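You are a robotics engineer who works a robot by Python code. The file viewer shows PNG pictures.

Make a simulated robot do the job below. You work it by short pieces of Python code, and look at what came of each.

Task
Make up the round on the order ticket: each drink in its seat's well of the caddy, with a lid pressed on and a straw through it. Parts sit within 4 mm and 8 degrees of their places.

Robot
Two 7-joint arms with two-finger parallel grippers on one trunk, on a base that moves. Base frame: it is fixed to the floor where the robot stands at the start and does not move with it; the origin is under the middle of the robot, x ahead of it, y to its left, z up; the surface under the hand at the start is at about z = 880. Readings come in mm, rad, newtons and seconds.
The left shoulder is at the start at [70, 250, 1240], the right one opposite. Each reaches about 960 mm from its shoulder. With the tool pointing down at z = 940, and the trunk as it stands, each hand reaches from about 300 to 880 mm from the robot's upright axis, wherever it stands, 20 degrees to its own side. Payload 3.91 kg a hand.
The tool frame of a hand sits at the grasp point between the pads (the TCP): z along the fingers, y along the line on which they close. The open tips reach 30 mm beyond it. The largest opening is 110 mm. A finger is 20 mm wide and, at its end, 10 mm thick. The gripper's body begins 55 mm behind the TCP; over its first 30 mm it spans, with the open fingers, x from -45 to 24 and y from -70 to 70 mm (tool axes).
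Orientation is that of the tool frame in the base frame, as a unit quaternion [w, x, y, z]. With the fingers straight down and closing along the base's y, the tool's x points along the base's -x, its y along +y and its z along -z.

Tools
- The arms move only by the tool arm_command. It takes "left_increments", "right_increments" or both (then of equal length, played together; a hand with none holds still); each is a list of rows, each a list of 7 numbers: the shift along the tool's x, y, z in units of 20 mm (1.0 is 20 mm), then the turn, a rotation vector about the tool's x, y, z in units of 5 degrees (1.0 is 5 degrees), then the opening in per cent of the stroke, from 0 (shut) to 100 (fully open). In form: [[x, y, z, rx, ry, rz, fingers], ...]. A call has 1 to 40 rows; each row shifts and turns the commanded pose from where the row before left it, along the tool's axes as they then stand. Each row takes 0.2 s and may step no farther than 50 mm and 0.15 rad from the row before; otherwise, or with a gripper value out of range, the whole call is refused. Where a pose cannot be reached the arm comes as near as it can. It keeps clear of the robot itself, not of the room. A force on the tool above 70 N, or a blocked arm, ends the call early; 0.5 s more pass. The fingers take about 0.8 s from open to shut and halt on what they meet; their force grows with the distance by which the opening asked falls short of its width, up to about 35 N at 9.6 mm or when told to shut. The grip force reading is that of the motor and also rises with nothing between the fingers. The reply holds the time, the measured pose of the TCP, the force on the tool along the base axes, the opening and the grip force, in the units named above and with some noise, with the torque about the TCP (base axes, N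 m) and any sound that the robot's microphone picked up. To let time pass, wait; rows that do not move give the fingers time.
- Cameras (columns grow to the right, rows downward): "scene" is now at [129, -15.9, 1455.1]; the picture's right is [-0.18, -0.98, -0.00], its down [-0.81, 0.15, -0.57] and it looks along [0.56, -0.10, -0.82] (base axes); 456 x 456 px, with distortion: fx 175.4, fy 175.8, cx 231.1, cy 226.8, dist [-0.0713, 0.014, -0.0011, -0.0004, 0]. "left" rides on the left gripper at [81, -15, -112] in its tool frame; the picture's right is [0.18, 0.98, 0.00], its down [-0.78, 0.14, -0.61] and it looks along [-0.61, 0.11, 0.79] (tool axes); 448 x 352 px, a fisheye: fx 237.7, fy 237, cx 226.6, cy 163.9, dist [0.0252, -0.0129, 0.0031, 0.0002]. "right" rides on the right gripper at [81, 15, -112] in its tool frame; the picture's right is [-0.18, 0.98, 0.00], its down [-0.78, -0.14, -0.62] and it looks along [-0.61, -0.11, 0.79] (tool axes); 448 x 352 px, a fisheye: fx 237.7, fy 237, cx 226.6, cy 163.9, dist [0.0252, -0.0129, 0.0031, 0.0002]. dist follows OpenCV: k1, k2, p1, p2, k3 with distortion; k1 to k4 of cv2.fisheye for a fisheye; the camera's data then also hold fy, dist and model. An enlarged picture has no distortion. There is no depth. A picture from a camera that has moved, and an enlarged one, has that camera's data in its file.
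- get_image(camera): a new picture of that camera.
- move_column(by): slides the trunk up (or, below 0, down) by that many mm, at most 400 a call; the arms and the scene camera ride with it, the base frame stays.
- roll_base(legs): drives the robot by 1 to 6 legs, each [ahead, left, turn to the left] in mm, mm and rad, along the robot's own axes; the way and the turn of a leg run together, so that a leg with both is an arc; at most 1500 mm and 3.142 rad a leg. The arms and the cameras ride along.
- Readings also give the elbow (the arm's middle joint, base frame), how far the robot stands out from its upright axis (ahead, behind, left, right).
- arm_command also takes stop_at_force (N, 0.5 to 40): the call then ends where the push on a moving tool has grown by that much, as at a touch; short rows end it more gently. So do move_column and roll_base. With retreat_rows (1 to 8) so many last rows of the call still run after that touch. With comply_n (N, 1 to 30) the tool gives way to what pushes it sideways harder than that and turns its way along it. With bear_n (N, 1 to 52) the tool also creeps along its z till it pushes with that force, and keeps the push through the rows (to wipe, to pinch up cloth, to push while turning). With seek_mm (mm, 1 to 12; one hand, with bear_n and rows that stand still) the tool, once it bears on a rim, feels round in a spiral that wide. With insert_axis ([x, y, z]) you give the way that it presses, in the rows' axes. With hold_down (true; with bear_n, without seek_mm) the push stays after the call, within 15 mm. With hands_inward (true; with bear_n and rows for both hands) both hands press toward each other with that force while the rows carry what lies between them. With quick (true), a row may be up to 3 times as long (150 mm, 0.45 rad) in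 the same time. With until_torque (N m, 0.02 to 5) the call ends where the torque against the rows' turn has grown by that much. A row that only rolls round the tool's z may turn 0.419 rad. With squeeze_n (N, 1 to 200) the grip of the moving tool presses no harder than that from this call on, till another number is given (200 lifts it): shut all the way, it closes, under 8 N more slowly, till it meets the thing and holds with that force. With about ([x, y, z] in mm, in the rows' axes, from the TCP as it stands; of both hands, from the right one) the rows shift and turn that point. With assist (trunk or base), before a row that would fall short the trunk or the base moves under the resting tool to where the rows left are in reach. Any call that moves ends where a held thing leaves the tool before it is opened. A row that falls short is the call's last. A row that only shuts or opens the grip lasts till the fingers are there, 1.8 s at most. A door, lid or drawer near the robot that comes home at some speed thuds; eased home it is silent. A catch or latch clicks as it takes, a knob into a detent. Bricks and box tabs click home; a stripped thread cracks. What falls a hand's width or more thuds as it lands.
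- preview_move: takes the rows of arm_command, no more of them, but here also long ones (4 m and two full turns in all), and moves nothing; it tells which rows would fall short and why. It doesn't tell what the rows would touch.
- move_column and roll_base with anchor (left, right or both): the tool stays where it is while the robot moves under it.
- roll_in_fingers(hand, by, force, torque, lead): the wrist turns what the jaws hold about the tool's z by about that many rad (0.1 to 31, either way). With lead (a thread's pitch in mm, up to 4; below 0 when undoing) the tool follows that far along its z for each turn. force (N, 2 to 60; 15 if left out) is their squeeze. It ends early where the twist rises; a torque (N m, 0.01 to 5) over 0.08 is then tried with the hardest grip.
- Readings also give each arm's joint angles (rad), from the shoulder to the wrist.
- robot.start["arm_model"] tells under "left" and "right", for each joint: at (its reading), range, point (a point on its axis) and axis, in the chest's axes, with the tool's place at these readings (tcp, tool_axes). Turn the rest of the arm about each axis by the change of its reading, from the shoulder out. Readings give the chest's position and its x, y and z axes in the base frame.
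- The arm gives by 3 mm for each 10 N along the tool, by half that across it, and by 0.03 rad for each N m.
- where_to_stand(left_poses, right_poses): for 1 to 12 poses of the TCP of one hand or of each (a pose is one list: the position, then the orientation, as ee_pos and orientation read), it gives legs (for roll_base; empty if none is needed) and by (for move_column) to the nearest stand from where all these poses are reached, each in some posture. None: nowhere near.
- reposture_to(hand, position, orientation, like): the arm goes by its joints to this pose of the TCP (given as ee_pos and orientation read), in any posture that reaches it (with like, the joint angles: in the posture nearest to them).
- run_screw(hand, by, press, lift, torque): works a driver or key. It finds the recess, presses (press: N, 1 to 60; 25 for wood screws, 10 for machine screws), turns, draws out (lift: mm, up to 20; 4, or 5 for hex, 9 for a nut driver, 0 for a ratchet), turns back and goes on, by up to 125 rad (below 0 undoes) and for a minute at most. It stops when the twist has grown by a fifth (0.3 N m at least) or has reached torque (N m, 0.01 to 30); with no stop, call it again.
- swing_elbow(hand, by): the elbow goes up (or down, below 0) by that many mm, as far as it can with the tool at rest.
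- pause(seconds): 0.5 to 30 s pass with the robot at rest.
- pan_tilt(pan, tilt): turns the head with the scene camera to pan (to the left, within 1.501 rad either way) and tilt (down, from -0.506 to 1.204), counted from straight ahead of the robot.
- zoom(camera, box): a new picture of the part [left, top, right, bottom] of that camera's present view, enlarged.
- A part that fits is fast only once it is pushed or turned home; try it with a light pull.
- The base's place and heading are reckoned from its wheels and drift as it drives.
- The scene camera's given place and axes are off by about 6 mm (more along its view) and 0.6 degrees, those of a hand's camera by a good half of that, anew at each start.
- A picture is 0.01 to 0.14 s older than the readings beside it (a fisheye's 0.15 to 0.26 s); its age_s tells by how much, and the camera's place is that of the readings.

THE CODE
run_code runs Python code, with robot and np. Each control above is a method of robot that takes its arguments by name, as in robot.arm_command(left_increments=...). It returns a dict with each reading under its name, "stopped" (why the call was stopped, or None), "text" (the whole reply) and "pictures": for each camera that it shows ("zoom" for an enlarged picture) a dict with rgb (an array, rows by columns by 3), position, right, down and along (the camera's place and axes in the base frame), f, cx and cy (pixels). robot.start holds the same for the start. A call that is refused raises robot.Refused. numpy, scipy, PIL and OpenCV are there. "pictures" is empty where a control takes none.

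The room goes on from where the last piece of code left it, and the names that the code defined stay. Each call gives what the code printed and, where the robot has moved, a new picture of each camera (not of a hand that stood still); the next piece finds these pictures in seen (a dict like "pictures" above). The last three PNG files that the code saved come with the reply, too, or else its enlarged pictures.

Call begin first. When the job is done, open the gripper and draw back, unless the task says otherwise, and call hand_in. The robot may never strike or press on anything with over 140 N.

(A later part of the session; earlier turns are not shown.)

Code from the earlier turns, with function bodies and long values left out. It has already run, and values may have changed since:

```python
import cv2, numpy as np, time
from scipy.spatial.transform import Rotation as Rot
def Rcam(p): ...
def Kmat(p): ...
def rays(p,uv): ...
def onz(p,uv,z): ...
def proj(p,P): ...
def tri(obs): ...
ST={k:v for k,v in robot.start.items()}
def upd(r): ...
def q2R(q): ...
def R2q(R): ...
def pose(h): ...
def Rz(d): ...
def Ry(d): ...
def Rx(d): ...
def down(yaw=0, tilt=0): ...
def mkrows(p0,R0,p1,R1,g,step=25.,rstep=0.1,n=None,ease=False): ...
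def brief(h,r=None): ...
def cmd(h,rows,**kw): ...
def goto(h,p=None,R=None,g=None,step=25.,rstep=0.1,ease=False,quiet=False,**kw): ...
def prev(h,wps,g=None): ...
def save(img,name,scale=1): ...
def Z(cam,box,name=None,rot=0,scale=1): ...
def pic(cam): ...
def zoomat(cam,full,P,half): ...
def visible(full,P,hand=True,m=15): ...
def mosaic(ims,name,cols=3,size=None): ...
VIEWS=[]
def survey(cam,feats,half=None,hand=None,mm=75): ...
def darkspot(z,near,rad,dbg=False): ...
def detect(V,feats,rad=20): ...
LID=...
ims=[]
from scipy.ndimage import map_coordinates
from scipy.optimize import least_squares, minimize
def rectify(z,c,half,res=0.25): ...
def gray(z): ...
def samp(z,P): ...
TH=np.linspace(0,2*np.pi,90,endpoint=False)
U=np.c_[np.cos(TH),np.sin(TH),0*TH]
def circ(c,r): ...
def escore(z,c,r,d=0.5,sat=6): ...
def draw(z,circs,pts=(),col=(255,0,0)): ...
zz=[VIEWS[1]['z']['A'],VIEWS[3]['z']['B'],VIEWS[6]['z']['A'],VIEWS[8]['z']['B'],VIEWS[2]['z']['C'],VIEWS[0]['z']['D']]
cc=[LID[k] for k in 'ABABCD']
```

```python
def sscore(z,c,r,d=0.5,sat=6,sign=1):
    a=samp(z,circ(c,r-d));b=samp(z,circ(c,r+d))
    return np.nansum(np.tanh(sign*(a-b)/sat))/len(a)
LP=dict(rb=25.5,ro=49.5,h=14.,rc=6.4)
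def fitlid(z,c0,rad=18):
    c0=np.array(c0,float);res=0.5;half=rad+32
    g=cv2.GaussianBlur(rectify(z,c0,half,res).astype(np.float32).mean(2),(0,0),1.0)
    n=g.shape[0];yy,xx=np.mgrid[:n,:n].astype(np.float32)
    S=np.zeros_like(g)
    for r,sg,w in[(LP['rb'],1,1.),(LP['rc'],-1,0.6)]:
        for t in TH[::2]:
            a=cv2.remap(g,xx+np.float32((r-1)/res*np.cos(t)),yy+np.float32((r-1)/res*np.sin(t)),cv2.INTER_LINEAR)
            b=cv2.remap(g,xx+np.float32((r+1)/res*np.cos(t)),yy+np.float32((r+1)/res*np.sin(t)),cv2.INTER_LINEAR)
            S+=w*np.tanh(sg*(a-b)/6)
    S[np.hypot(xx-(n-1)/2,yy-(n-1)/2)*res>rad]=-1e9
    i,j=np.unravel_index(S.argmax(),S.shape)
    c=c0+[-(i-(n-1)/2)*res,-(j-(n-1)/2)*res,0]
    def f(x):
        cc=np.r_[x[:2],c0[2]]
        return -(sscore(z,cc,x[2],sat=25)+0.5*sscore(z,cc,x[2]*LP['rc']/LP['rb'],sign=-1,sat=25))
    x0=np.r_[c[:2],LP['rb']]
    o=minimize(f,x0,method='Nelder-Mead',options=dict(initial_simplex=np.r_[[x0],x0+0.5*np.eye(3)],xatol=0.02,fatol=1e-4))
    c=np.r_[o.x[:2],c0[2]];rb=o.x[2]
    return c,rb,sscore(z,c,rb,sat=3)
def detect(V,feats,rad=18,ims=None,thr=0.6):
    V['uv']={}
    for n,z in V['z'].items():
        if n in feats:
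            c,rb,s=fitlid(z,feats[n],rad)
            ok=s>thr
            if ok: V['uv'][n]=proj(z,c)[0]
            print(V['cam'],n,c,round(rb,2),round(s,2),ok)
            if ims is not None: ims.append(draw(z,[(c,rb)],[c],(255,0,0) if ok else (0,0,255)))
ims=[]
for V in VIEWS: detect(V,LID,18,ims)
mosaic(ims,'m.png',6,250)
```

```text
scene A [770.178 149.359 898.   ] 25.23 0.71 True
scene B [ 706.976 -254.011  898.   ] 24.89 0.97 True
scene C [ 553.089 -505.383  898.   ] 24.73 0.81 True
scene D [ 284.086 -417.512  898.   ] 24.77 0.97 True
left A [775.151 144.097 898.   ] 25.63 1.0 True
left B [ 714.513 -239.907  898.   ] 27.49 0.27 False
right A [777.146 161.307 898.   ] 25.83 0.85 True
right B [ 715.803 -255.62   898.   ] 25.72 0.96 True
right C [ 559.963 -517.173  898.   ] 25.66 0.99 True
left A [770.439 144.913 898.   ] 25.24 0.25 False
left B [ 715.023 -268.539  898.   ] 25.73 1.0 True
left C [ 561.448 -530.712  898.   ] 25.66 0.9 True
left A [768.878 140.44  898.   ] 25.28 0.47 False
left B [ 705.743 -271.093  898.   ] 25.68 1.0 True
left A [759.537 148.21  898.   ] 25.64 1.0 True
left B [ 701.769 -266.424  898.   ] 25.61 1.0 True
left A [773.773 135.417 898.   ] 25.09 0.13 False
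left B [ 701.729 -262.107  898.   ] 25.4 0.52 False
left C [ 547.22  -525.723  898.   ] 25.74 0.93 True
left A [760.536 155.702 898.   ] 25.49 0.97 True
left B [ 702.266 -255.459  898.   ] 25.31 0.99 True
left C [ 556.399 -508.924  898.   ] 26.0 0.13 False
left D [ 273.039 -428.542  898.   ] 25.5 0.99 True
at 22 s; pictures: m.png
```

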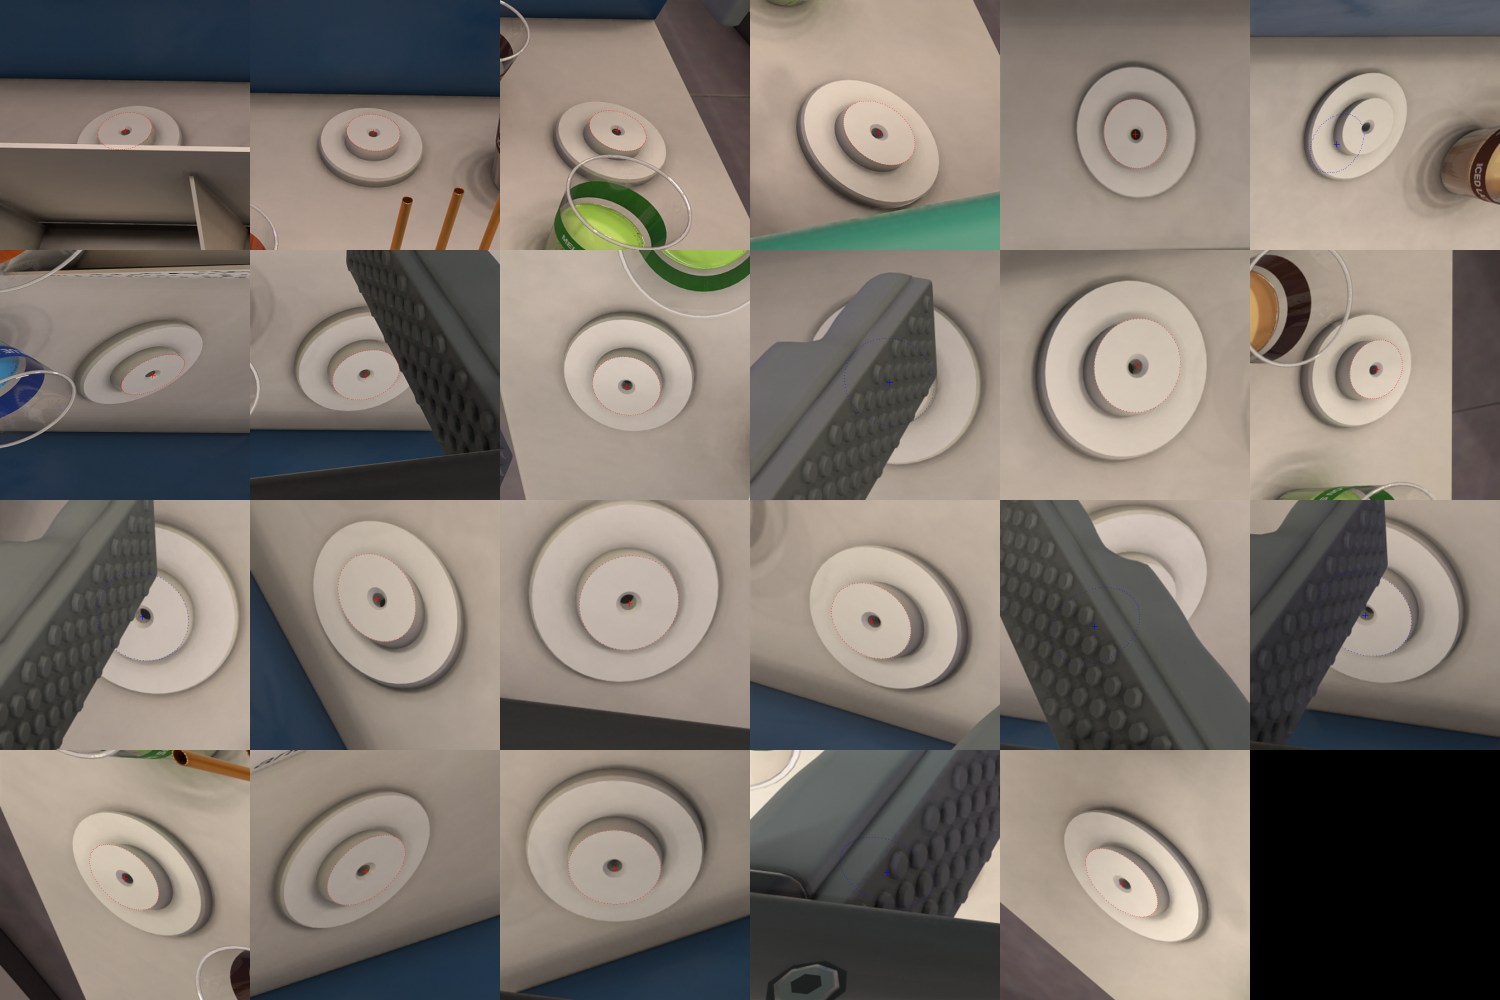

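```python
r=goto('left',[400,370,1220],down(-10,0),step=35,rstep=0.12)
VR=[([330,-400,1180],down(-10,-10)),([520,-420,1200],down(-10,-15)),([560,-430,1200],down(45,-15)),([520,-400,1200],down(100,-20)),([520,-330,1200],down(-50,-10)),([560,-300,1200],down(-100,-20)),([520,-330,1220],down(-150,-20))]
prev('right',VR)
```

```text
left t 26.3 p [ 400.1  370.  1219.4] z-ax [-0.006 -0.001 -1.   ] y-ax [ 0.177  0.984 -0.003] F [-0.3, -0.1, -0.3] T [0.02, -0.01, 0.0] open 110.0 gf 0.0 | stopped: None
    left joints allow a turn about the tool's z of : [0.524, -5.411]
every row is in reach
at 26 s; pictures: scene, left
```

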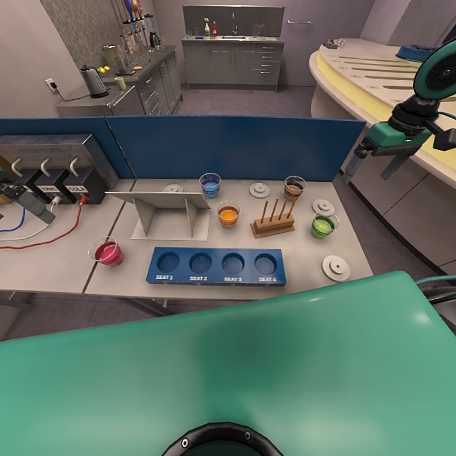

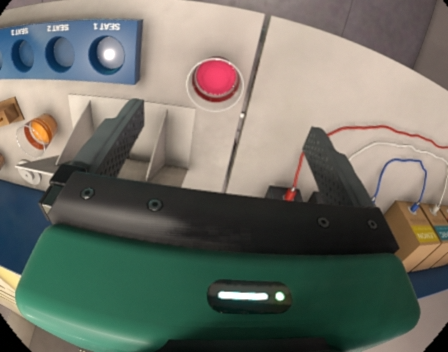

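```python
CUP={'green':np.array([435,-430,970.]),'brown':np.array([643,-390,970.]),'blue':np.array([725,-32,970.]),'orange':np.array([543,-82,970.]),'red':np.array([455,370,970.])}
WELL={'w1':np.array([397,153,915.]),'w2':np.array([379,48,915.]),'w3':np.array([359,-63,915.]),'w4':np.array([340,-167,915.])}
STR={'rack':np.array([500,-255,1020.])}
ALL={**LID,**CUP,**WELL,**STR}
V=survey('left',ALL,mm=70);detect(V,LID)
V=survey('scene',ALL,mm=80);detect(V,LID)
ims=[]
for p,R in VR:
    r=goto('right',p,R,step=35,rstep=0.12)
    if r['stopped']:break
    robot.pause(seconds=0.5)
    V=survey('right',ALL,mm=70);detect(V,LID,22,ims)
mosaic(ims,'m.png',6,250)
```

```text
left A [787.868 151.105 898.   ] 25.35 -0.02 False
left B [ 705.062 -267.686  898.   ] 25.42 0.93 True
scene A [769.886 149.281 898.   ] 25.25 0.72 True
scene B [ 706.607 -254.074  898.   ] 24.87 0.94 True
scene C [ 553.099 -505.381  898.   ] 24.73 0.83 True
scene D [ 284.06  -417.475  898.   ] 24.78 0.98 True
right t 28.2 p [ 328.7 -401.1 1179.9] z-ax [-0.168  0.027 -0.985] y-ax [ 0.172  0.985 -0.003] F [-0.5, -0.4, 1.6] T [0.01, 0.02, -0.02] open 110.0 gf 0.1 | stopped: None
    right joints allow a turn about the tool's z of : [2.618, -4.014]
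right D [ 283.289 -428.805  898.   ] 25.85 1.0 True
right t 30.5 p [ 519.9 -420.2 1199.1] z-ax [-0.257  0.044 -0.965] y-ax [ 0.175  0.985 -0.001] F [0.6, 0.0, -0.9] T [0.0, -0.01, -0.02] open 110.0 gf 0.0 | stopped: None
    right joints allow a turn about the tool's z of : [2.618, -3.665]
right B [ 700.072 -252.457  898.   ] 25.26 0.19 False
right C [ 557.672 -517.757  898.   ] 25.71 1.0 True
right t 33.4 p [ 559.  -429.5 1201.4] z-ax [-0.187 -0.181 -0.966] y-ax [-0.707  0.707  0.005] F [-0.2, -0.5, 0.4] T [0.04, 0.01, 0.0] open 110.0 gf 0.0 | stopped: None
    right joints allow a turn about the tool's z of : [3.491, -2.618]
right C [ 556.726 -514.591  898.   ] 25.74 1.0 True
right t 36.1 p [ 521.8 -400.9 1199.2] z-ax [ 0.061 -0.34  -0.938] y-ax [-0.985 -0.171 -0.003] F [0.2, 1.1, 0.2] T [-0.03, -0.04, -0.02] open 110.0 gf 0.0 | stopped: None
    right joints allow a turn about the tool's z of : [4.014, -1.92]
right B [ 712.675 -251.455  898.   ] 24.73 0.6 True
right C [ 558.055 -513.451  898.   ] 25.71 1.0 True
right D [ 279.097 -423.04   898.   ] 25.66 1.0 True
right t 41.4 p [ 519.1 -328.7 1200.5] z-ax [-0.112  0.136 -0.984] y-ax [0.766 0.643 0.001] F [0.0, 0.4, -0.4] T [-0.01, 0.02, -0.02] open 110.0 gf 0.0 | stopped: None
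    right joints allow a turn about the tool's z of : [1.745, -4.538]
right B [ 710.135 -260.802  898.   ] 25.78 1.0 True
right C [ 553.824 -523.153  898.   ] 25.73 1.0 True
right D [ 274.253 -432.193  898.   ] 25.7 1.0 True
right t 44.0 p [ 560.8 -299.5 1201.3] z-ax [ 0.056  0.335 -0.941] y-ax [ 0.985 -0.171 -0.003] F [0.2, 0.5, 0.5] T [0.02, -0.05, -0.04] open 110.0 gf 0.0 | stopped: None
    right joints allow a turn about the tool's z of : [1.047, -5.411]
right B [ 707.05  -257.745  898.   ] 25.67 1.0 True
right t 46.9 p [ 519.5 -330.3 1218. ] z-ax [ 0.297  0.177 -0.938] y-ax [ 0.499 -0.866 -0.005] F [0.3, -0.3, 0.2] T [0.0, -0.04, -0.01] open 110.0 gf 0.1 | stopped: None
    right joints allow a turn about the tool's z of : [0.0, -6.283]
right C [ 552.852 -516.394  898.   ] 25.0 0.51 False
at 47 s; pictures: scene, right, m.png
```

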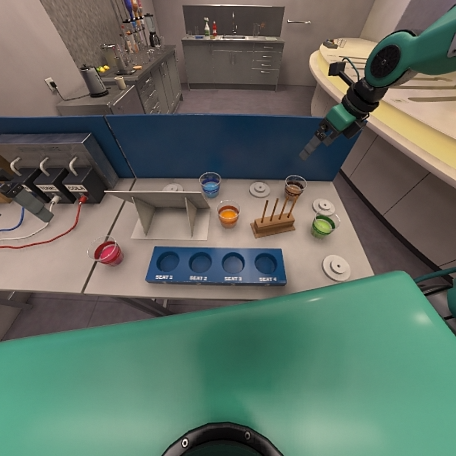

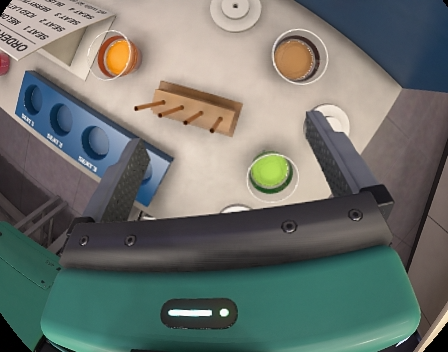

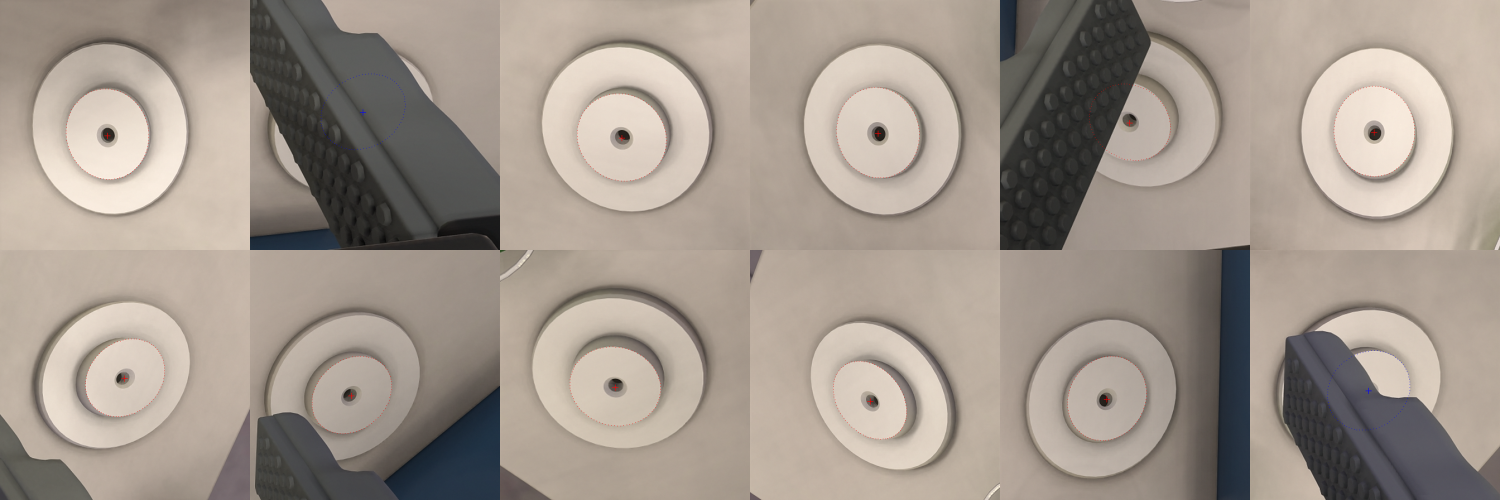

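```python
CAL={c:np.zeros(6) for c in('left','right','scene')}
def fix(p,cam,cal=None):
    x=CAL[cam] if cal is None else cal
    R=Rcam(p); u,_,vt=np.linalg.svd(R);R=u@vt
    q={k:v for k,v in p.items()}
    q['position']=np.array(p['position'])+R@x[:3]
    R2=R@Rot.from_rotvec(x[3:]).as_matrix()
    q['right'],q['down'],q['along']=R2.T
    return q
OBS=[]
for i,V in enumerate(VIEWS):
    for n,uv in V['uv'].items():
        z=V['z'][n];c,rb,s=fitlid(z,onz(z,uv,898)[0],3)
        if s>0.75: OBS.append((i,V['cam'],n,z,proj(z,c)[0],rb*z['f']/((c-z['position'])@z['along'])))
names='ABCD';cams=['left','right','scene']
def unpack(x):
    cal={c:x[6*i:6*i+6] for i,c in enumerate(cams)}
    P={n:np.r_[x[18+2*i:20+2*i],x[26]] for i,n in enumerate(names)}
    return cal,P
def res(x,show=False):
    cal,P=unpack(x);out=[]
    for i,c,n,z,uv,rp in OBS:
        q=fix(z,c,cal[c]);d=(P[n]-q['position'])@q['along']
        e=(proj(q,P[n])[0]-uv)*d/z['f']
        er=rp*d/z['f']-x[27]
        if show: print(i,c,n,e,round(er,2))
        w=1/0.5 if c!='scene' else 1/1.0
        out+=[*(e*w),er/0.15]
    for c in cams:
        s=1 if c!='scene' else 2
        out+=[*(cal[c][:3]/(3*s)),*(cal[c][3:]/(0.006*s))]
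    return np.array(out)
x0=np.r_[np.zeros(18),np.concatenate([LID[n][:2] for n in names]),898,25.5]
o=least_squares(res,x0,loss='soft_l1',x_scale=np.r_[np.tile([1,1,1,.002,.002,.002],3),np.ones(10)])
cal,P=unpack(o.x);res(o.x,True);print({c:(v[:3],np.degrees(v[3:])) for c,v in cal.items()},P,o.x[27])
sd=np.sqrt(np.diag(np.linalg.inv(o.jac.T@o.jac)));print(sd)
```

```text
0 scene B [-0.028  0.195] -0.02
0 scene C [0.167 0.22 ] -0.06
0 scene D [-0.055 -0.31 ] -0.01
1 left A [-0.376  0.233] 0.11
2 right A [-0.174 -0.142] 0.06
2 right B [-0.13   0.461] -0.01
2 right C [-1.403  0.622] -0.05
3 left B [ 0.04  -0.071] 0.1
3 left C [-0.205  0.34 ] 0.07
5 left B [-0.039 -0.632] -0.04
6 left A [-0.605 -0.294] 0.1
6 left B [-0.677 -0.54 ] -0.02
7 left C [1.701 0.328] 0.08
8 left A [0.585 0.379] 0.13
8 left B [ 0.957 -0.269] -0.05
8 left D [-0.37  -0.129] -0.09
9 left B [0.274 0.91 ] 0.03
10 scene B [-0.216 -0.057] -0.03
10 scene C [0.172 0.218] -0.06
10 scene D [-0.065 -0.366] -0.02
11 right D [0.034 0.188] 0.09
12 right C [-1.471 -0.497] -0.04
13 right C [-1.619 -0.128] 0.01
14 right C [0.313 0.092] -0.01
14 right D [0.438 0.027] -0.07
15 right B [ 1.382 -1.474] -0.01
15 right C [ 0.957 -0.608] -0.04
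15 right D [ 1.213 -0.004] -0.02
16 right B [-0.26   0.649] -0.04
{'left': (array([-1.215,  3.495,  5.19 ]), array([-0.51 , -0.021,  0.353])), 'right': (array([ 3.242, -2.958,  4.775]), array([ 0.035, -0.11 ,  0.119])), 'scene': (array([-1.003, -3.088, -6.792]), array([-0.027,  0.44 , -0.368]))} {'A': array([765.354, 145.562, 905.25 ]), 'B': array([ 705.703, -258.128,  905.25 ]), 'C': array([ 553.828, -512.767,  905.25 ]), 'D': array([ 283.409, -424.411,  905.25 ])} 24.958067510354994
[0.782 1.435 1.244 0.003 0.001 0.001 0.781 1.485 1.532 0.003 0.002 0.001 3.603 4.184 2.183 0.005 0.005 0.003 0.415 0.493 0.342 0.345 0.399 0.457 0.432 0.398
 1.257 0.045]
at 47 s; pictures: none, as the robot has not moved
```

```python
CAL.update(cal);LID.update(P);LP['rb']=25.0
def obs(n,skip=()): return [(i,fix(V['z'][n],V['cam'])) for i,V in enumerate(VIEWS) if n in V['z'] and i not in skip]
for n in ALL: print(n,[i for i,_ in obs(n)])
ims=[]
for n in('green','brown'):
    for i,z in obs(n): 
        im=z['rgb'].copy();cv2.putText(im,f'{n}{i}',(5,25),0,0.9,(255,0,0),2);ims.append(im)
mosaic(ims,'m.png',5,300)
ims=[]
for n in('w1','w2','w3','w4','rack','red'):
    for i,z in obs(n): 
        im=z['rgb'].copy();cv2.putText(im,f'{n} {i}',(5,25),0,0.9,(255,0,0),2);ims.append(im)
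mosaic(ims,'m2.png',7,220)
```

```text
A [0, 1, 2, 3, 4, 6, 7, 8, 9, 10]
B [0, 1, 2, 3, 5, 6, 7, 8, 9, 10, 12, 14, 15, 16]
C [0, 2, 3, 7, 8, 10, 12, 13, 14, 15, 17]
D [0, 8, 10, 11, 14, 15]
green [10, 11, 12, 13, 14, 15, 17]
brown [10, 12, 13, 14, 15, 16, 17]
blue [10, 15]
orange [9, 10, 11, 12, 17]
red [9, 10]
w1 [9, 10, 17]
w2 [9, 10, 17]
w3 [9, 10, 11, 13, 16, 17]
w4 [10, 11, 13, 16, 17]
rack [10, 11, 12, 13, 15, 16, 17]
at 47 s; pictures: m.png, m2.png
```

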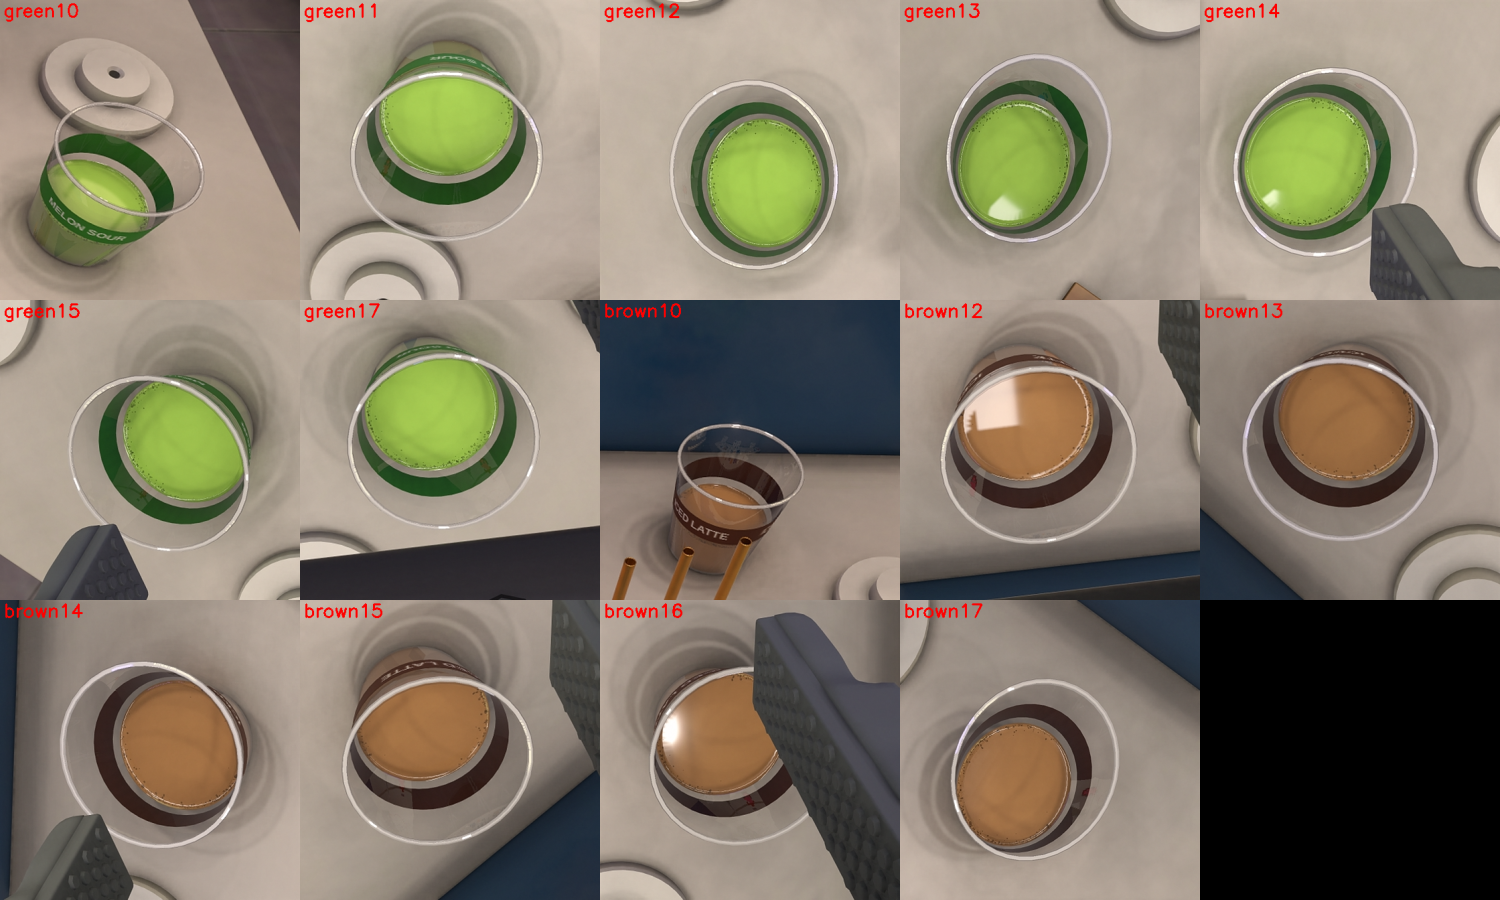

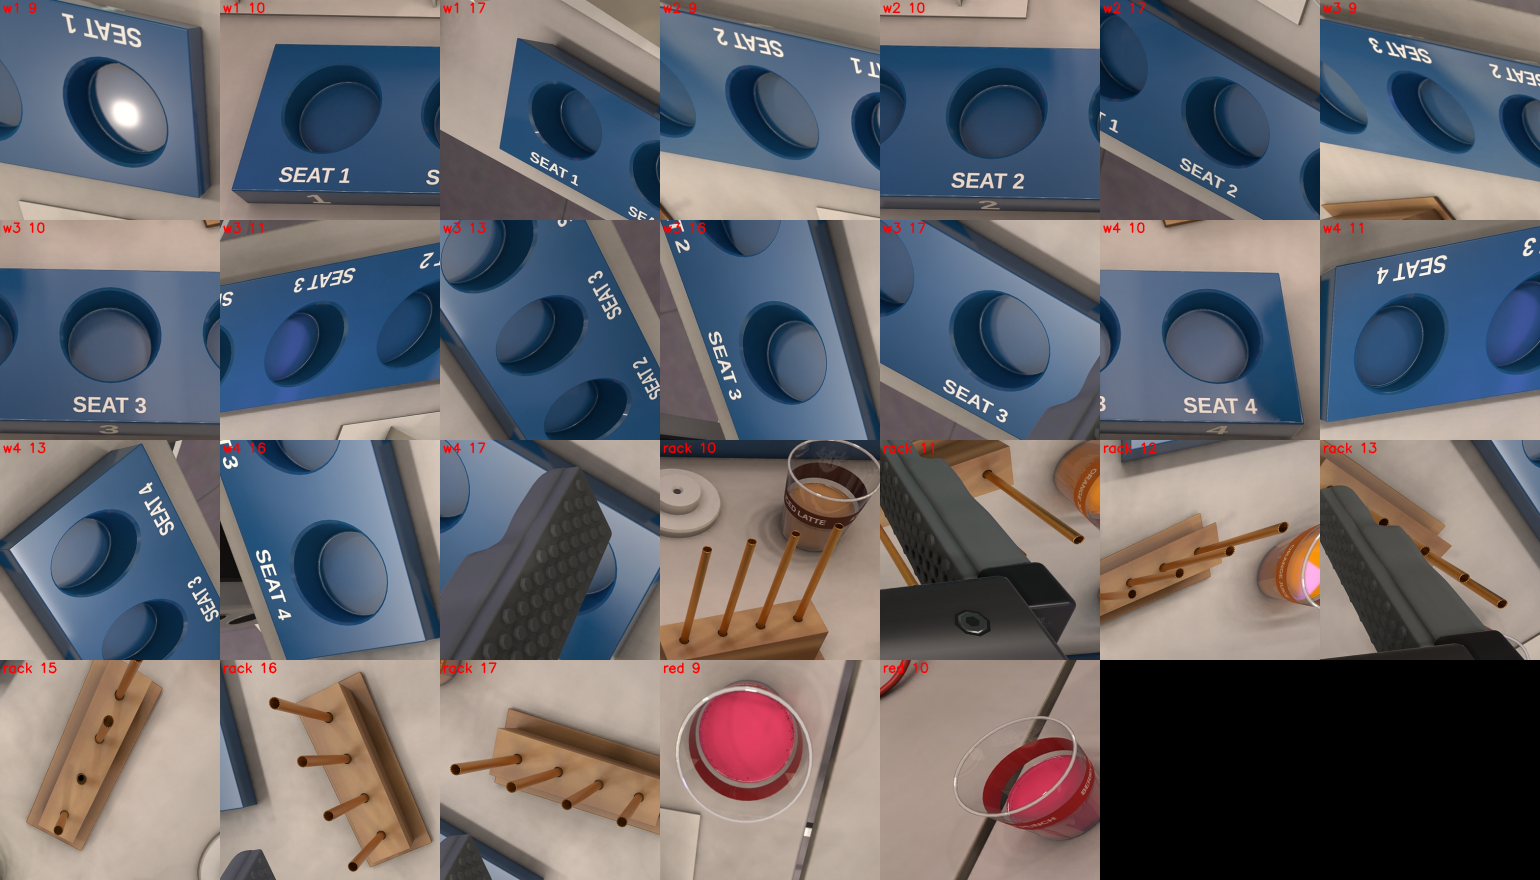

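```python
def rscore(z,c,r,d=2.0,sat=12):
    m=samp(z,circ(c,r));a=samp(z,circ(c,r-d));b=samp(z,circ(c,r+d))
    return np.nansum(np.tanh((np.minimum(m-a,m-b))/sat))/len(a)
def fitrim(z,c0,rad=25,rs=np.arange(42,50,1.0)):
    c0=np.array(c0,float);res=0.7;half=rad+55
    g=cv2.GaussianBlur(rectify(z,c0,half,res).astype(np.float32).mean(2),(0,0),1.0)
    top=cv2.morphologyEx(g,cv2.MORPH_TOPHAT,cv2.getStructuringElement(cv2.MORPH_ELLIPSE,(7,7)))
    top=np.tanh(top/10);n=g.shape[0];yy,xx=np.mgrid[:n,:n];best=(-1,)
    for r in rs:
        k=int(r/res)+3;y,x=np.mgrid[-k:k+1,-k:k+1];K=np.exp(-((np.hypot(x,y)*res-r)/0.7)**2).astype(np.float32);K/=K.sum()
        S=cv2.filter2D(top,-1,K);S[np.hypot(xx-(n-1)/2,yy-(n-1)/2)*res>rad]=-1
        i,j=np.unravel_index(S.argmax(),S.shape)
        if S[i,j]>best[0]:best=(S[i,j],i,j,r)
    _,i,j,r=best
    x0=np.r_[c0[:2]+[-(i-(n-1)/2)*res,-(j-(n-1)/2)*res],r]
    def f(x):
        c=np.r_[x[:2],c0[2]]
        return -(rscore(z,c,x[2],sat=25))
    o=minimize(f,x0,method='Nelder-Mead',options=dict(initial_simplex=np.r_[[x0],x0+0.5*np.eye(3)],xatol=0.02,fatol=1e-4))
    c=np.r_[o.x[:2],c0[2]]
    return c,o.x[2],rscore(z,c,o.x[2],sat=5)
ims=[]
for n in CUP:
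    oo=[]
    for i,z in obs(n):
        c,r,s=fitrim(z,CUP[n]);ims.append(draw(z,[(c,r)]))
        if s>0.4: oo.append((z,proj(z,c)[0],c,r,i))
    X,e=tri([(a,b) for a,b,*_ in oo]);print(n,X,e)
    for z,uv,c,r,i in oo:
        k=(X[2]-z['position'][2])/(c[2]-z['position'][2]);print('   ',i,onz(z,uv,X[2])[0],round(r*k,2))
mosaic(ims,'m.png',7,220)
```

```text
green [ 437.913 -430.178  967.711] [0.3, 0.4, 1.1, 1.4, 0.7, 1.3, 0.7]
    10 [ 437.579 -429.98   967.711] 44.83
    11 [ 437.524 -430.384  967.711] 44.58
    12 [ 438.872 -429.673  967.711] 44.42
    13 [ 437.11  -428.995  967.711] 44.57
    14 [ 438.327 -430.796  967.711] 44.54
    15 [ 437.155 -431.444  967.711] 44.56
    17 [ 438.631 -429.962  967.711] 44.36
brown [ 645.059 -392.885  967.576] [0.2, 0.8, 1.1, 1.0, 1.7, 1.4, 0.6]
    10 [ 645.039 -392.602  967.576] 44.66
    12 [ 645.578 -392.189  967.576] 44.78
    13 [ 644.373 -392.018  967.576] 44.56
    14 [ 645.363 -393.883  967.576] 44.61
    15 [ 644.621 -394.527  967.576] 44.71
    16 [ 645.287 -391.399  967.576] 44.62
    17 [ 645.196 -393.498  967.576] 44.45
blue [724.684 -32.815 965.592] [0.2, 0.2]
    10 [725.023 -32.714 965.592] 44.72
    15 [724.434 -33.034 965.592] 45.04
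orange [547.204 -83.456 966.778] [1.6, 0.8, 0.3, 0.9, 1.0]
    9 [545.635 -83.862 966.778] 44.68
    10 [547.652 -82.759 966.778] 44.71
    11 [546.936 -83.9   966.778] 44.62
    12 [547.72  -82.464 966.778] 44.8
    17 [548.037 -84.07  966.778] 44.67
red [453.641 351.044 969.384] [0.8, 0.8]
    9 [452.863 351.329 969.384] 44.46
    10 [454.498 350.96  969.384] 44.43
at 47 s; pictures: m.png
```

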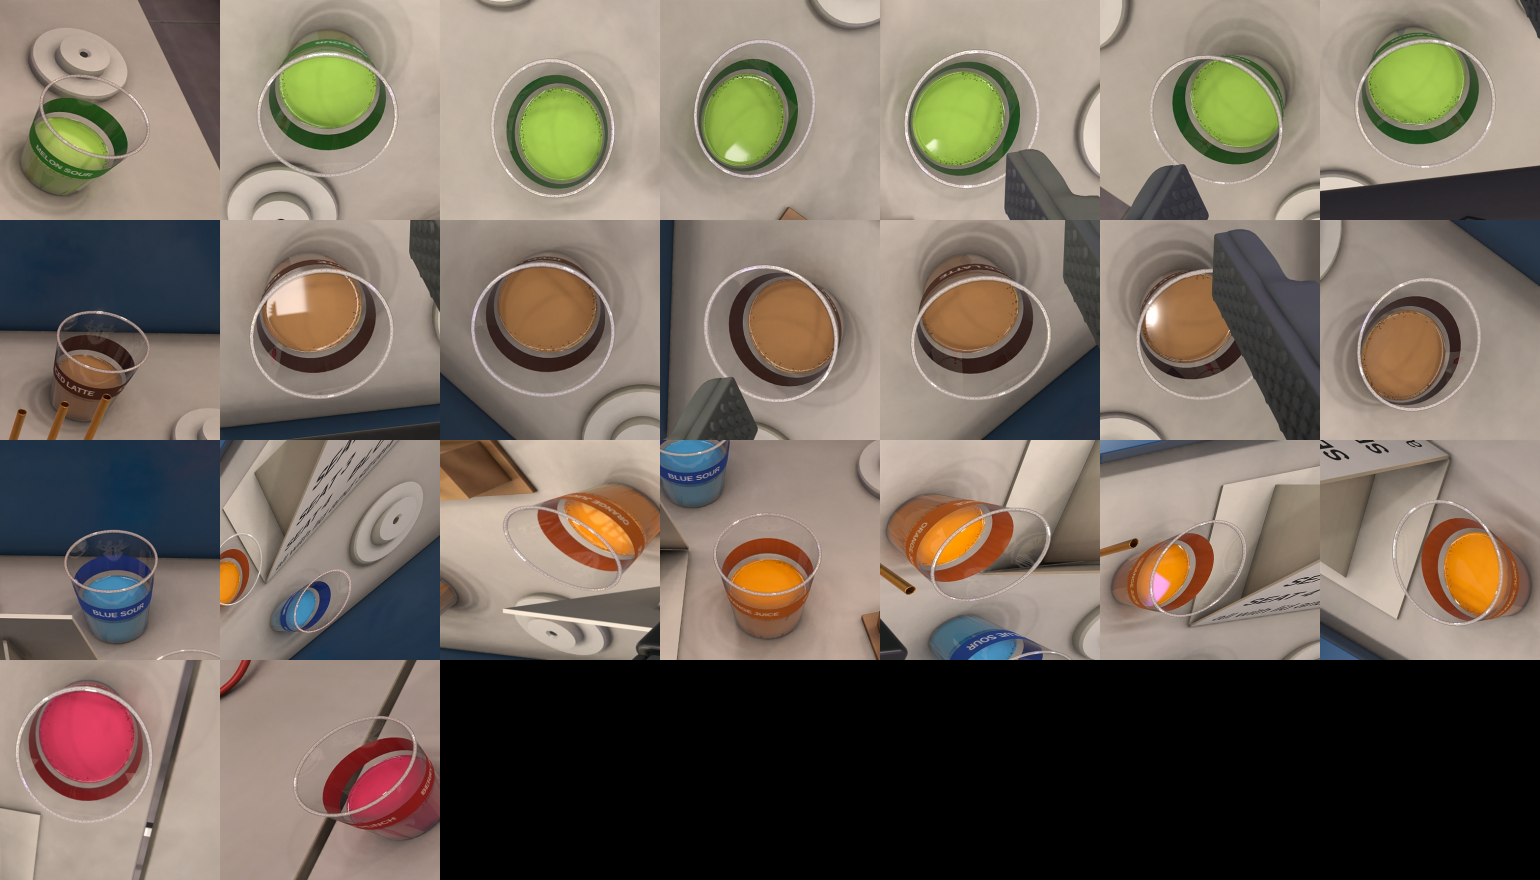

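```python
CUP={'green':np.array([437.9,-430.2,967.6]),'brown':np.array([645.1,-392.9,967.6]),'blue':np.array([723.8,-32.9,967.6]),'orange':np.array([547.2,-83.5,967.6]),'red':np.array([454.2,352.,967.6])}
ALL={**LID,**CUP,**WELL,**STR}
n0=len(VIEWS)
VR=[([400,-230,1200],down(-100,-10)),([390,-110,1170],down(-55,-10)),([370,-90,1130],down(-10,-15)),([380,90,1170],down(-10,-15)),([380,0,1170],down(40,-10))]
prev('right',VR)
for p,R in VR:
    r=goto('right',p,R,step=35,rstep=0.12)
    if r['stopped']:break
    robot.pause(seconds=0.5)
    V=survey('right',ALL,mm=65);detect(V,LID,8)
ims=[]
for n in WELL:
    for i,z in obs(n):
        if i>=n0 or i==10:
            im=rectify(z,WELL[n],60,0.4);cv2.putText(im,f'{n} {i}',(5,25),0,0.9,(255,0,0),2);ims.append(im)
mosaic(ims,'m.png',5)
```

```text
right hand would fall short: row 7, 8, 9, 10 (row 7: joint 1, 2 at its end (1 is at the shoulder); short by 80.0 mm and 0.0 rad; another posture of the arm reaches the last pose; with assist the robot looks for a place from which the rows are in reach)
right t 49.7 p [ 397.6 -230.6 1200.3] z-ax [ 0.035  0.165 -0.986] y-ax [ 0.985 -0.172  0.007] F [0.2, -0.3, -0.7] T [0.01, -0.02, 0.04] open 110.0 gf 0.1 | stopped: None
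    right joints allow a turn about the tool's z of : [0.524, -5.934]
right B [ 707.78  -259.018  905.25 ] 25.28 1.0 True
right C [ 554.256 -515.762  905.25 ] 25.1 0.05 False
right D [ 280.838 -426.737  905.25 ] 25.12 1.0 True
right t 52.1 p [ 391.1 -109.3 1169.8] z-ax [-0.101  0.147 -0.984] y-ax [0.821 0.572 0.001] F [0.5, -0.2, 0.9] T [0.04, -0.04, 0.04] open 110.0 gf 0.0 | stopped: None
    right joints allow a turn about the tool's z of : [0.873, -5.411]
right t 54.4 p [ 370.7  -89.1 1130.8] z-ax [-0.255  0.042 -0.966] y-ax [ 0.174  0.985 -0.003] F [0.4, 0.7, 0.0] T [-0.06, 0.02, 0.01] open 110.0 gf 0.0 | stopped: None
    right joints allow a turn about the tool's z of : [1.396, -4.538]
right D [ 280.93  -431.418  905.25 ] 25.19 0.94 True
right t 56.1 p [ 371.4  -79.3 1132.6] z-ax [-0.255  0.041 -0.966] y-ax [ 0.178  0.984 -0.005] F [0.0, -0.5, 0.0] T [0.06, 0.05, 0.01] open 110.0 gf 0.1 | stopped: None
    right hand out of reach, approached as far as the arm can : row 1 (row 1: joint 1, 2 at its end (1 is at the shoulder); short by 19.0 mm and 0.0 rad)
    right joints allow a turn about the tool's z of : [1.222, -4.538]
right D [ 281.481 -431.388  905.25 ] 25.25 0.9 True
right t 57.1 p [ 371.9  -78.7 1134.1] z-ax [-0.253  0.045 -0.966] y-ax [0.15  0.989 0.007] F [-0.4, 0.1, -0.5] T [-0.01, 0.0, 0.02] open 110.0 gf 0.0 | stopped: None
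    right hand out of reach, approached as far as the arm can : row 1 (row 1: joint 1, 2 at its end (1 is at the shoulder); short by 10.0 mm and 0.087 rad)
    right joints allow a turn about the tool's z of : [1.222, -4.538]
right D [ 282.932 -430.211  905.25 ] 25.16 0.93 True
at 58 s; pictures: scene, right, m.png
```

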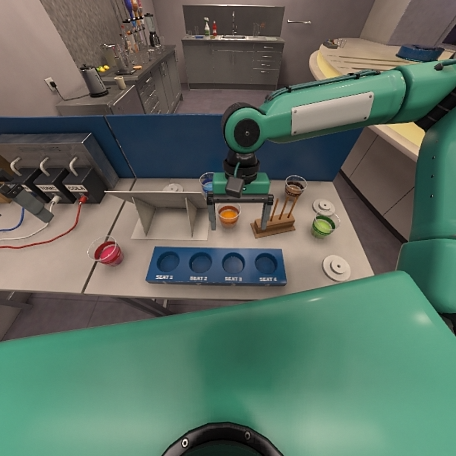

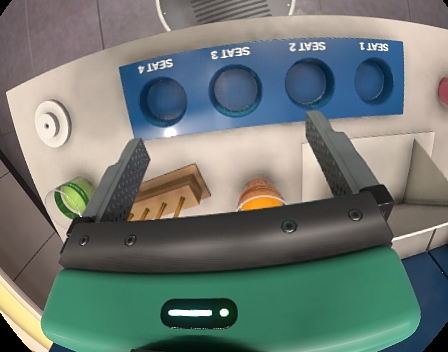

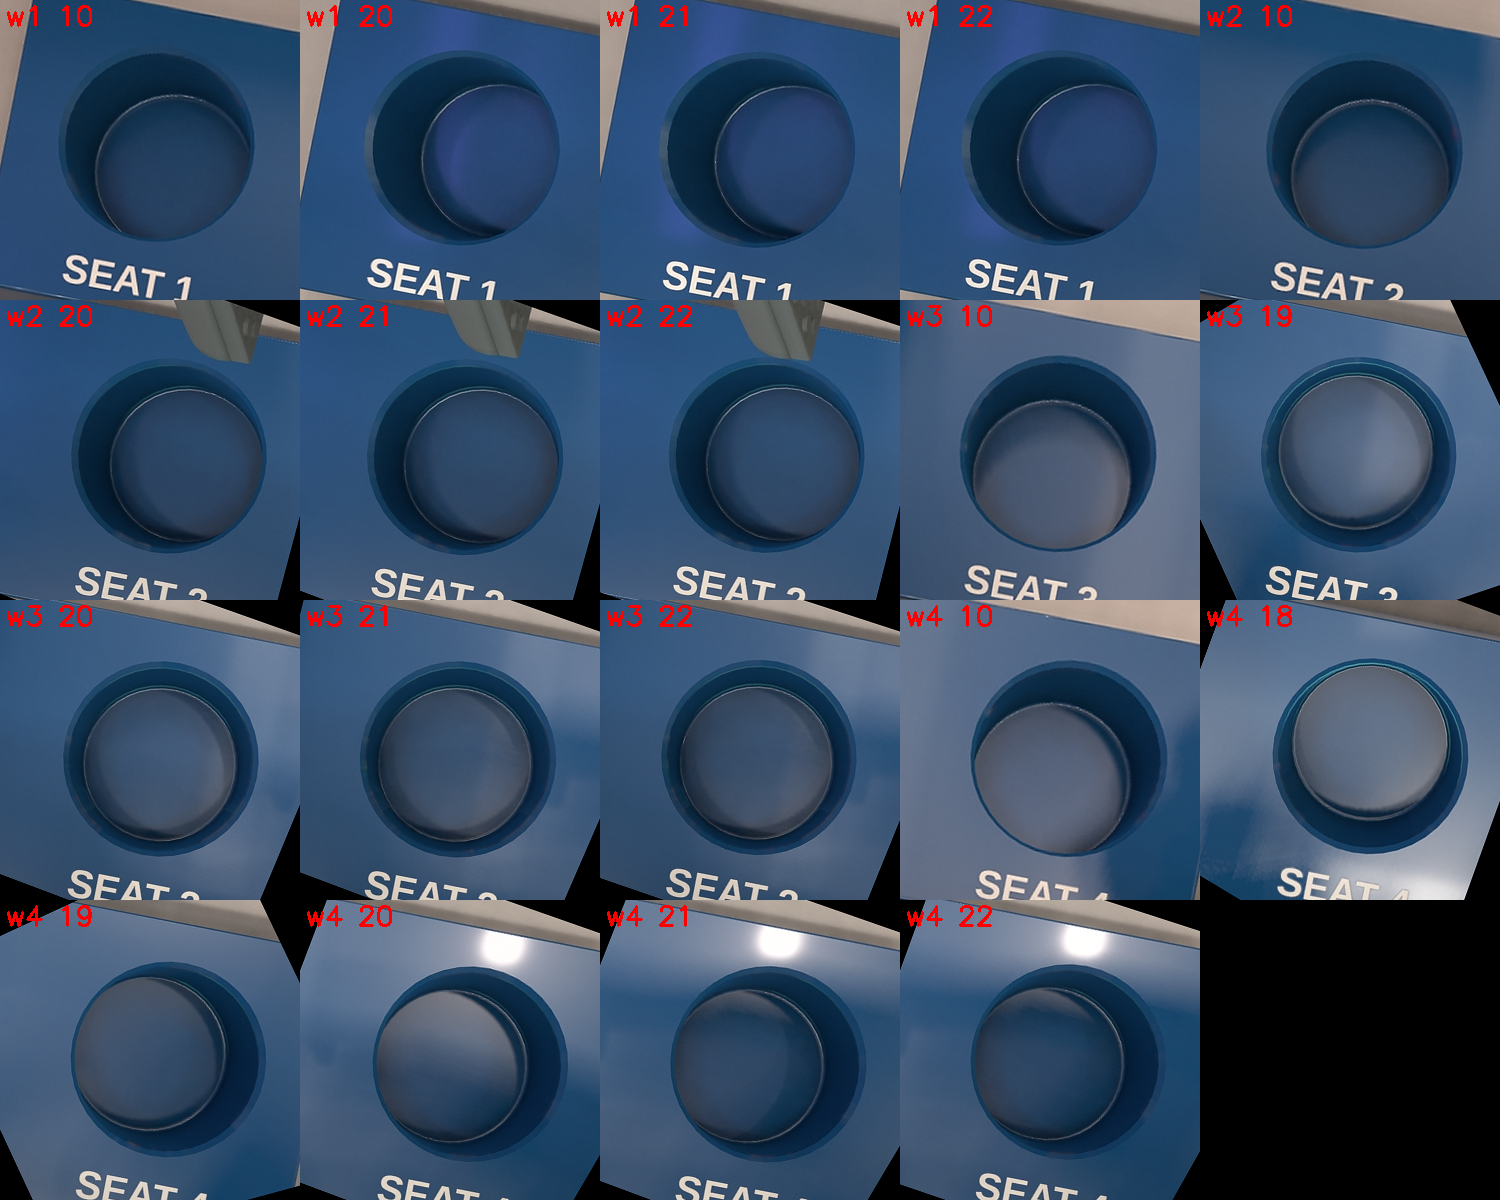

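```python
def sampc(z,P):
    if 'gc' not in z: z['gc']=cv2.GaussianBlur(z['rgb'].astype(np.float32),(0,0),1.0)
    uv=proj(z,P); return np.stack([map_coordinates(z['gc'][...,k],[uv[:,1],uv[:,0]],order=1,cval=np.nan) for k in range(3)],1)
def cscore(z,c,r,d=0.5,sat=10):
    e=(sampc(z,circ(c,r+d))-sampc(z,circ(c,r-d)))[:,1:].mean(1)
    return np.nansum(np.tanh(e/sat))/len(e)
def fitwell(z,c0,r0=39,rad=9):
    best=max(((cscore(z,c0+[a,b,0],r0,0.8),a,b) for a in np.arange(-rad,rad+.1,1) for b in np.arange(-rad,rad+.1,1)))
    x0=np.r_[c0[0]+best[1],c0[1]+best[2],r0]
    o=minimize(lambda x:-cscore(z,np.r_[x[:2],c0[2]],x[2]),x0,method='Nelder-Mead',options=dict(initial_simplex=np.r_[[x0],x0+0.3*np.eye(3)],xatol=0.02,fatol=1e-4))
    return np.r_[o.x[:2],c0[2]],o.x[2],-o.fun
ims=[];W2={}
for n in WELL:
    oo=[]
    for i,z in obs(n,skip=(21,22)):
        c,r,s=fitwell(z,WELL[n]+[-1,-4,0]);ims.append(draw(z,[(c,r)]))
        if s>0.3: oo.append((z,proj(z,c)[0],c,r,i,s))
    X,e=tri([(a,b) for a,b,*_ in oo]);print(n,X,e);W2[n]=X
    for z,uv,c,r,i,s in oo: print('   ',i,c,round(r,2),round(s,2))
mosaic(ims,'m.png',7,220)
print(ST['right_joint angles'],ST['left_joint angles'],ST['chest position'])
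```

```text
w1 [398.711 149.193 915.185] [1.7, 1.2, 1.8, 1.2]
    9 [397.298 148.165 915.   ] 39.23 1.0
    10 [399.513 150.423 915.   ] 39.2 0.73
    17 [400.459 149.731 915.   ] 39.06 0.57
    20 [397.881 148.272 915.   ] 39.04 0.83
w2 [377.689  41.144 915.228] [1.5, 1.3, 1.7, 1.3]
    9 [376.456  40.037 915.   ] 39.19 0.96
    10 [378.718  42.22  915.   ] 39.18 0.82
    17 [379.381  41.286 915.   ] 39.19 0.82
    20 [376.633  40.43  915.   ] 39.02 0.9
w3 [357.007 -66.448 915.714] [1.4, 0.3, 0.3, 1.3, 1.2, 1.7, 0.1, 1.9]
    9 [355.846 -68.154 915.   ] 39.07 0.79
    10 [357.502 -66.247 915.   ] 39.28 0.99
    11 [357.314 -66.199 915.   ] 39.11 0.81
    13 [356.258 -64.04  915.   ] 39.25 0.78
    16 [357.884 -65.784 915.   ] 39.21 0.94
    17 [358.512 -66.52  915.   ] 39.13 0.95
    19 [357.1   -66.452 915.   ] 39.03 0.98
    20 [355.399 -67.375 915.   ] 39.02 0.99
w4 [ 336.267 -174.576  915.164] [0.2, 0.1, 1.7, 1.0, 1.3, 1.4, 0.3, 2.1]
    10 [ 336.497 -174.602  915.   ] 39.28 0.96
    11 [ 336.387 -174.504  915.   ] 39.14 0.93
    13 [ 335.173 -172.536  915.   ] 39.29 0.94
    16 [ 337.016 -173.941  915.   ] 39.15 0.94
    17 [ 337.041 -175.729  915.   ] 38.08 0.35
    18 [ 337.48  -175.182  915.   ] 39.1 1.0
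    19 [ 336.186 -174.352  915.   ] 39.05 0.96
    20 [ 334.262 -175.205  915.   ] 39.0 0.93
[-1.157, 2.56, 1.368, 2.189, 2.135, -1.37, 1.648] [2.046, 1.342, -1.56, 2.19, -1.194, 1.887, -2.41] [3.6, 2.1, 1240.6]
at 58 s; pictures: m.png
```

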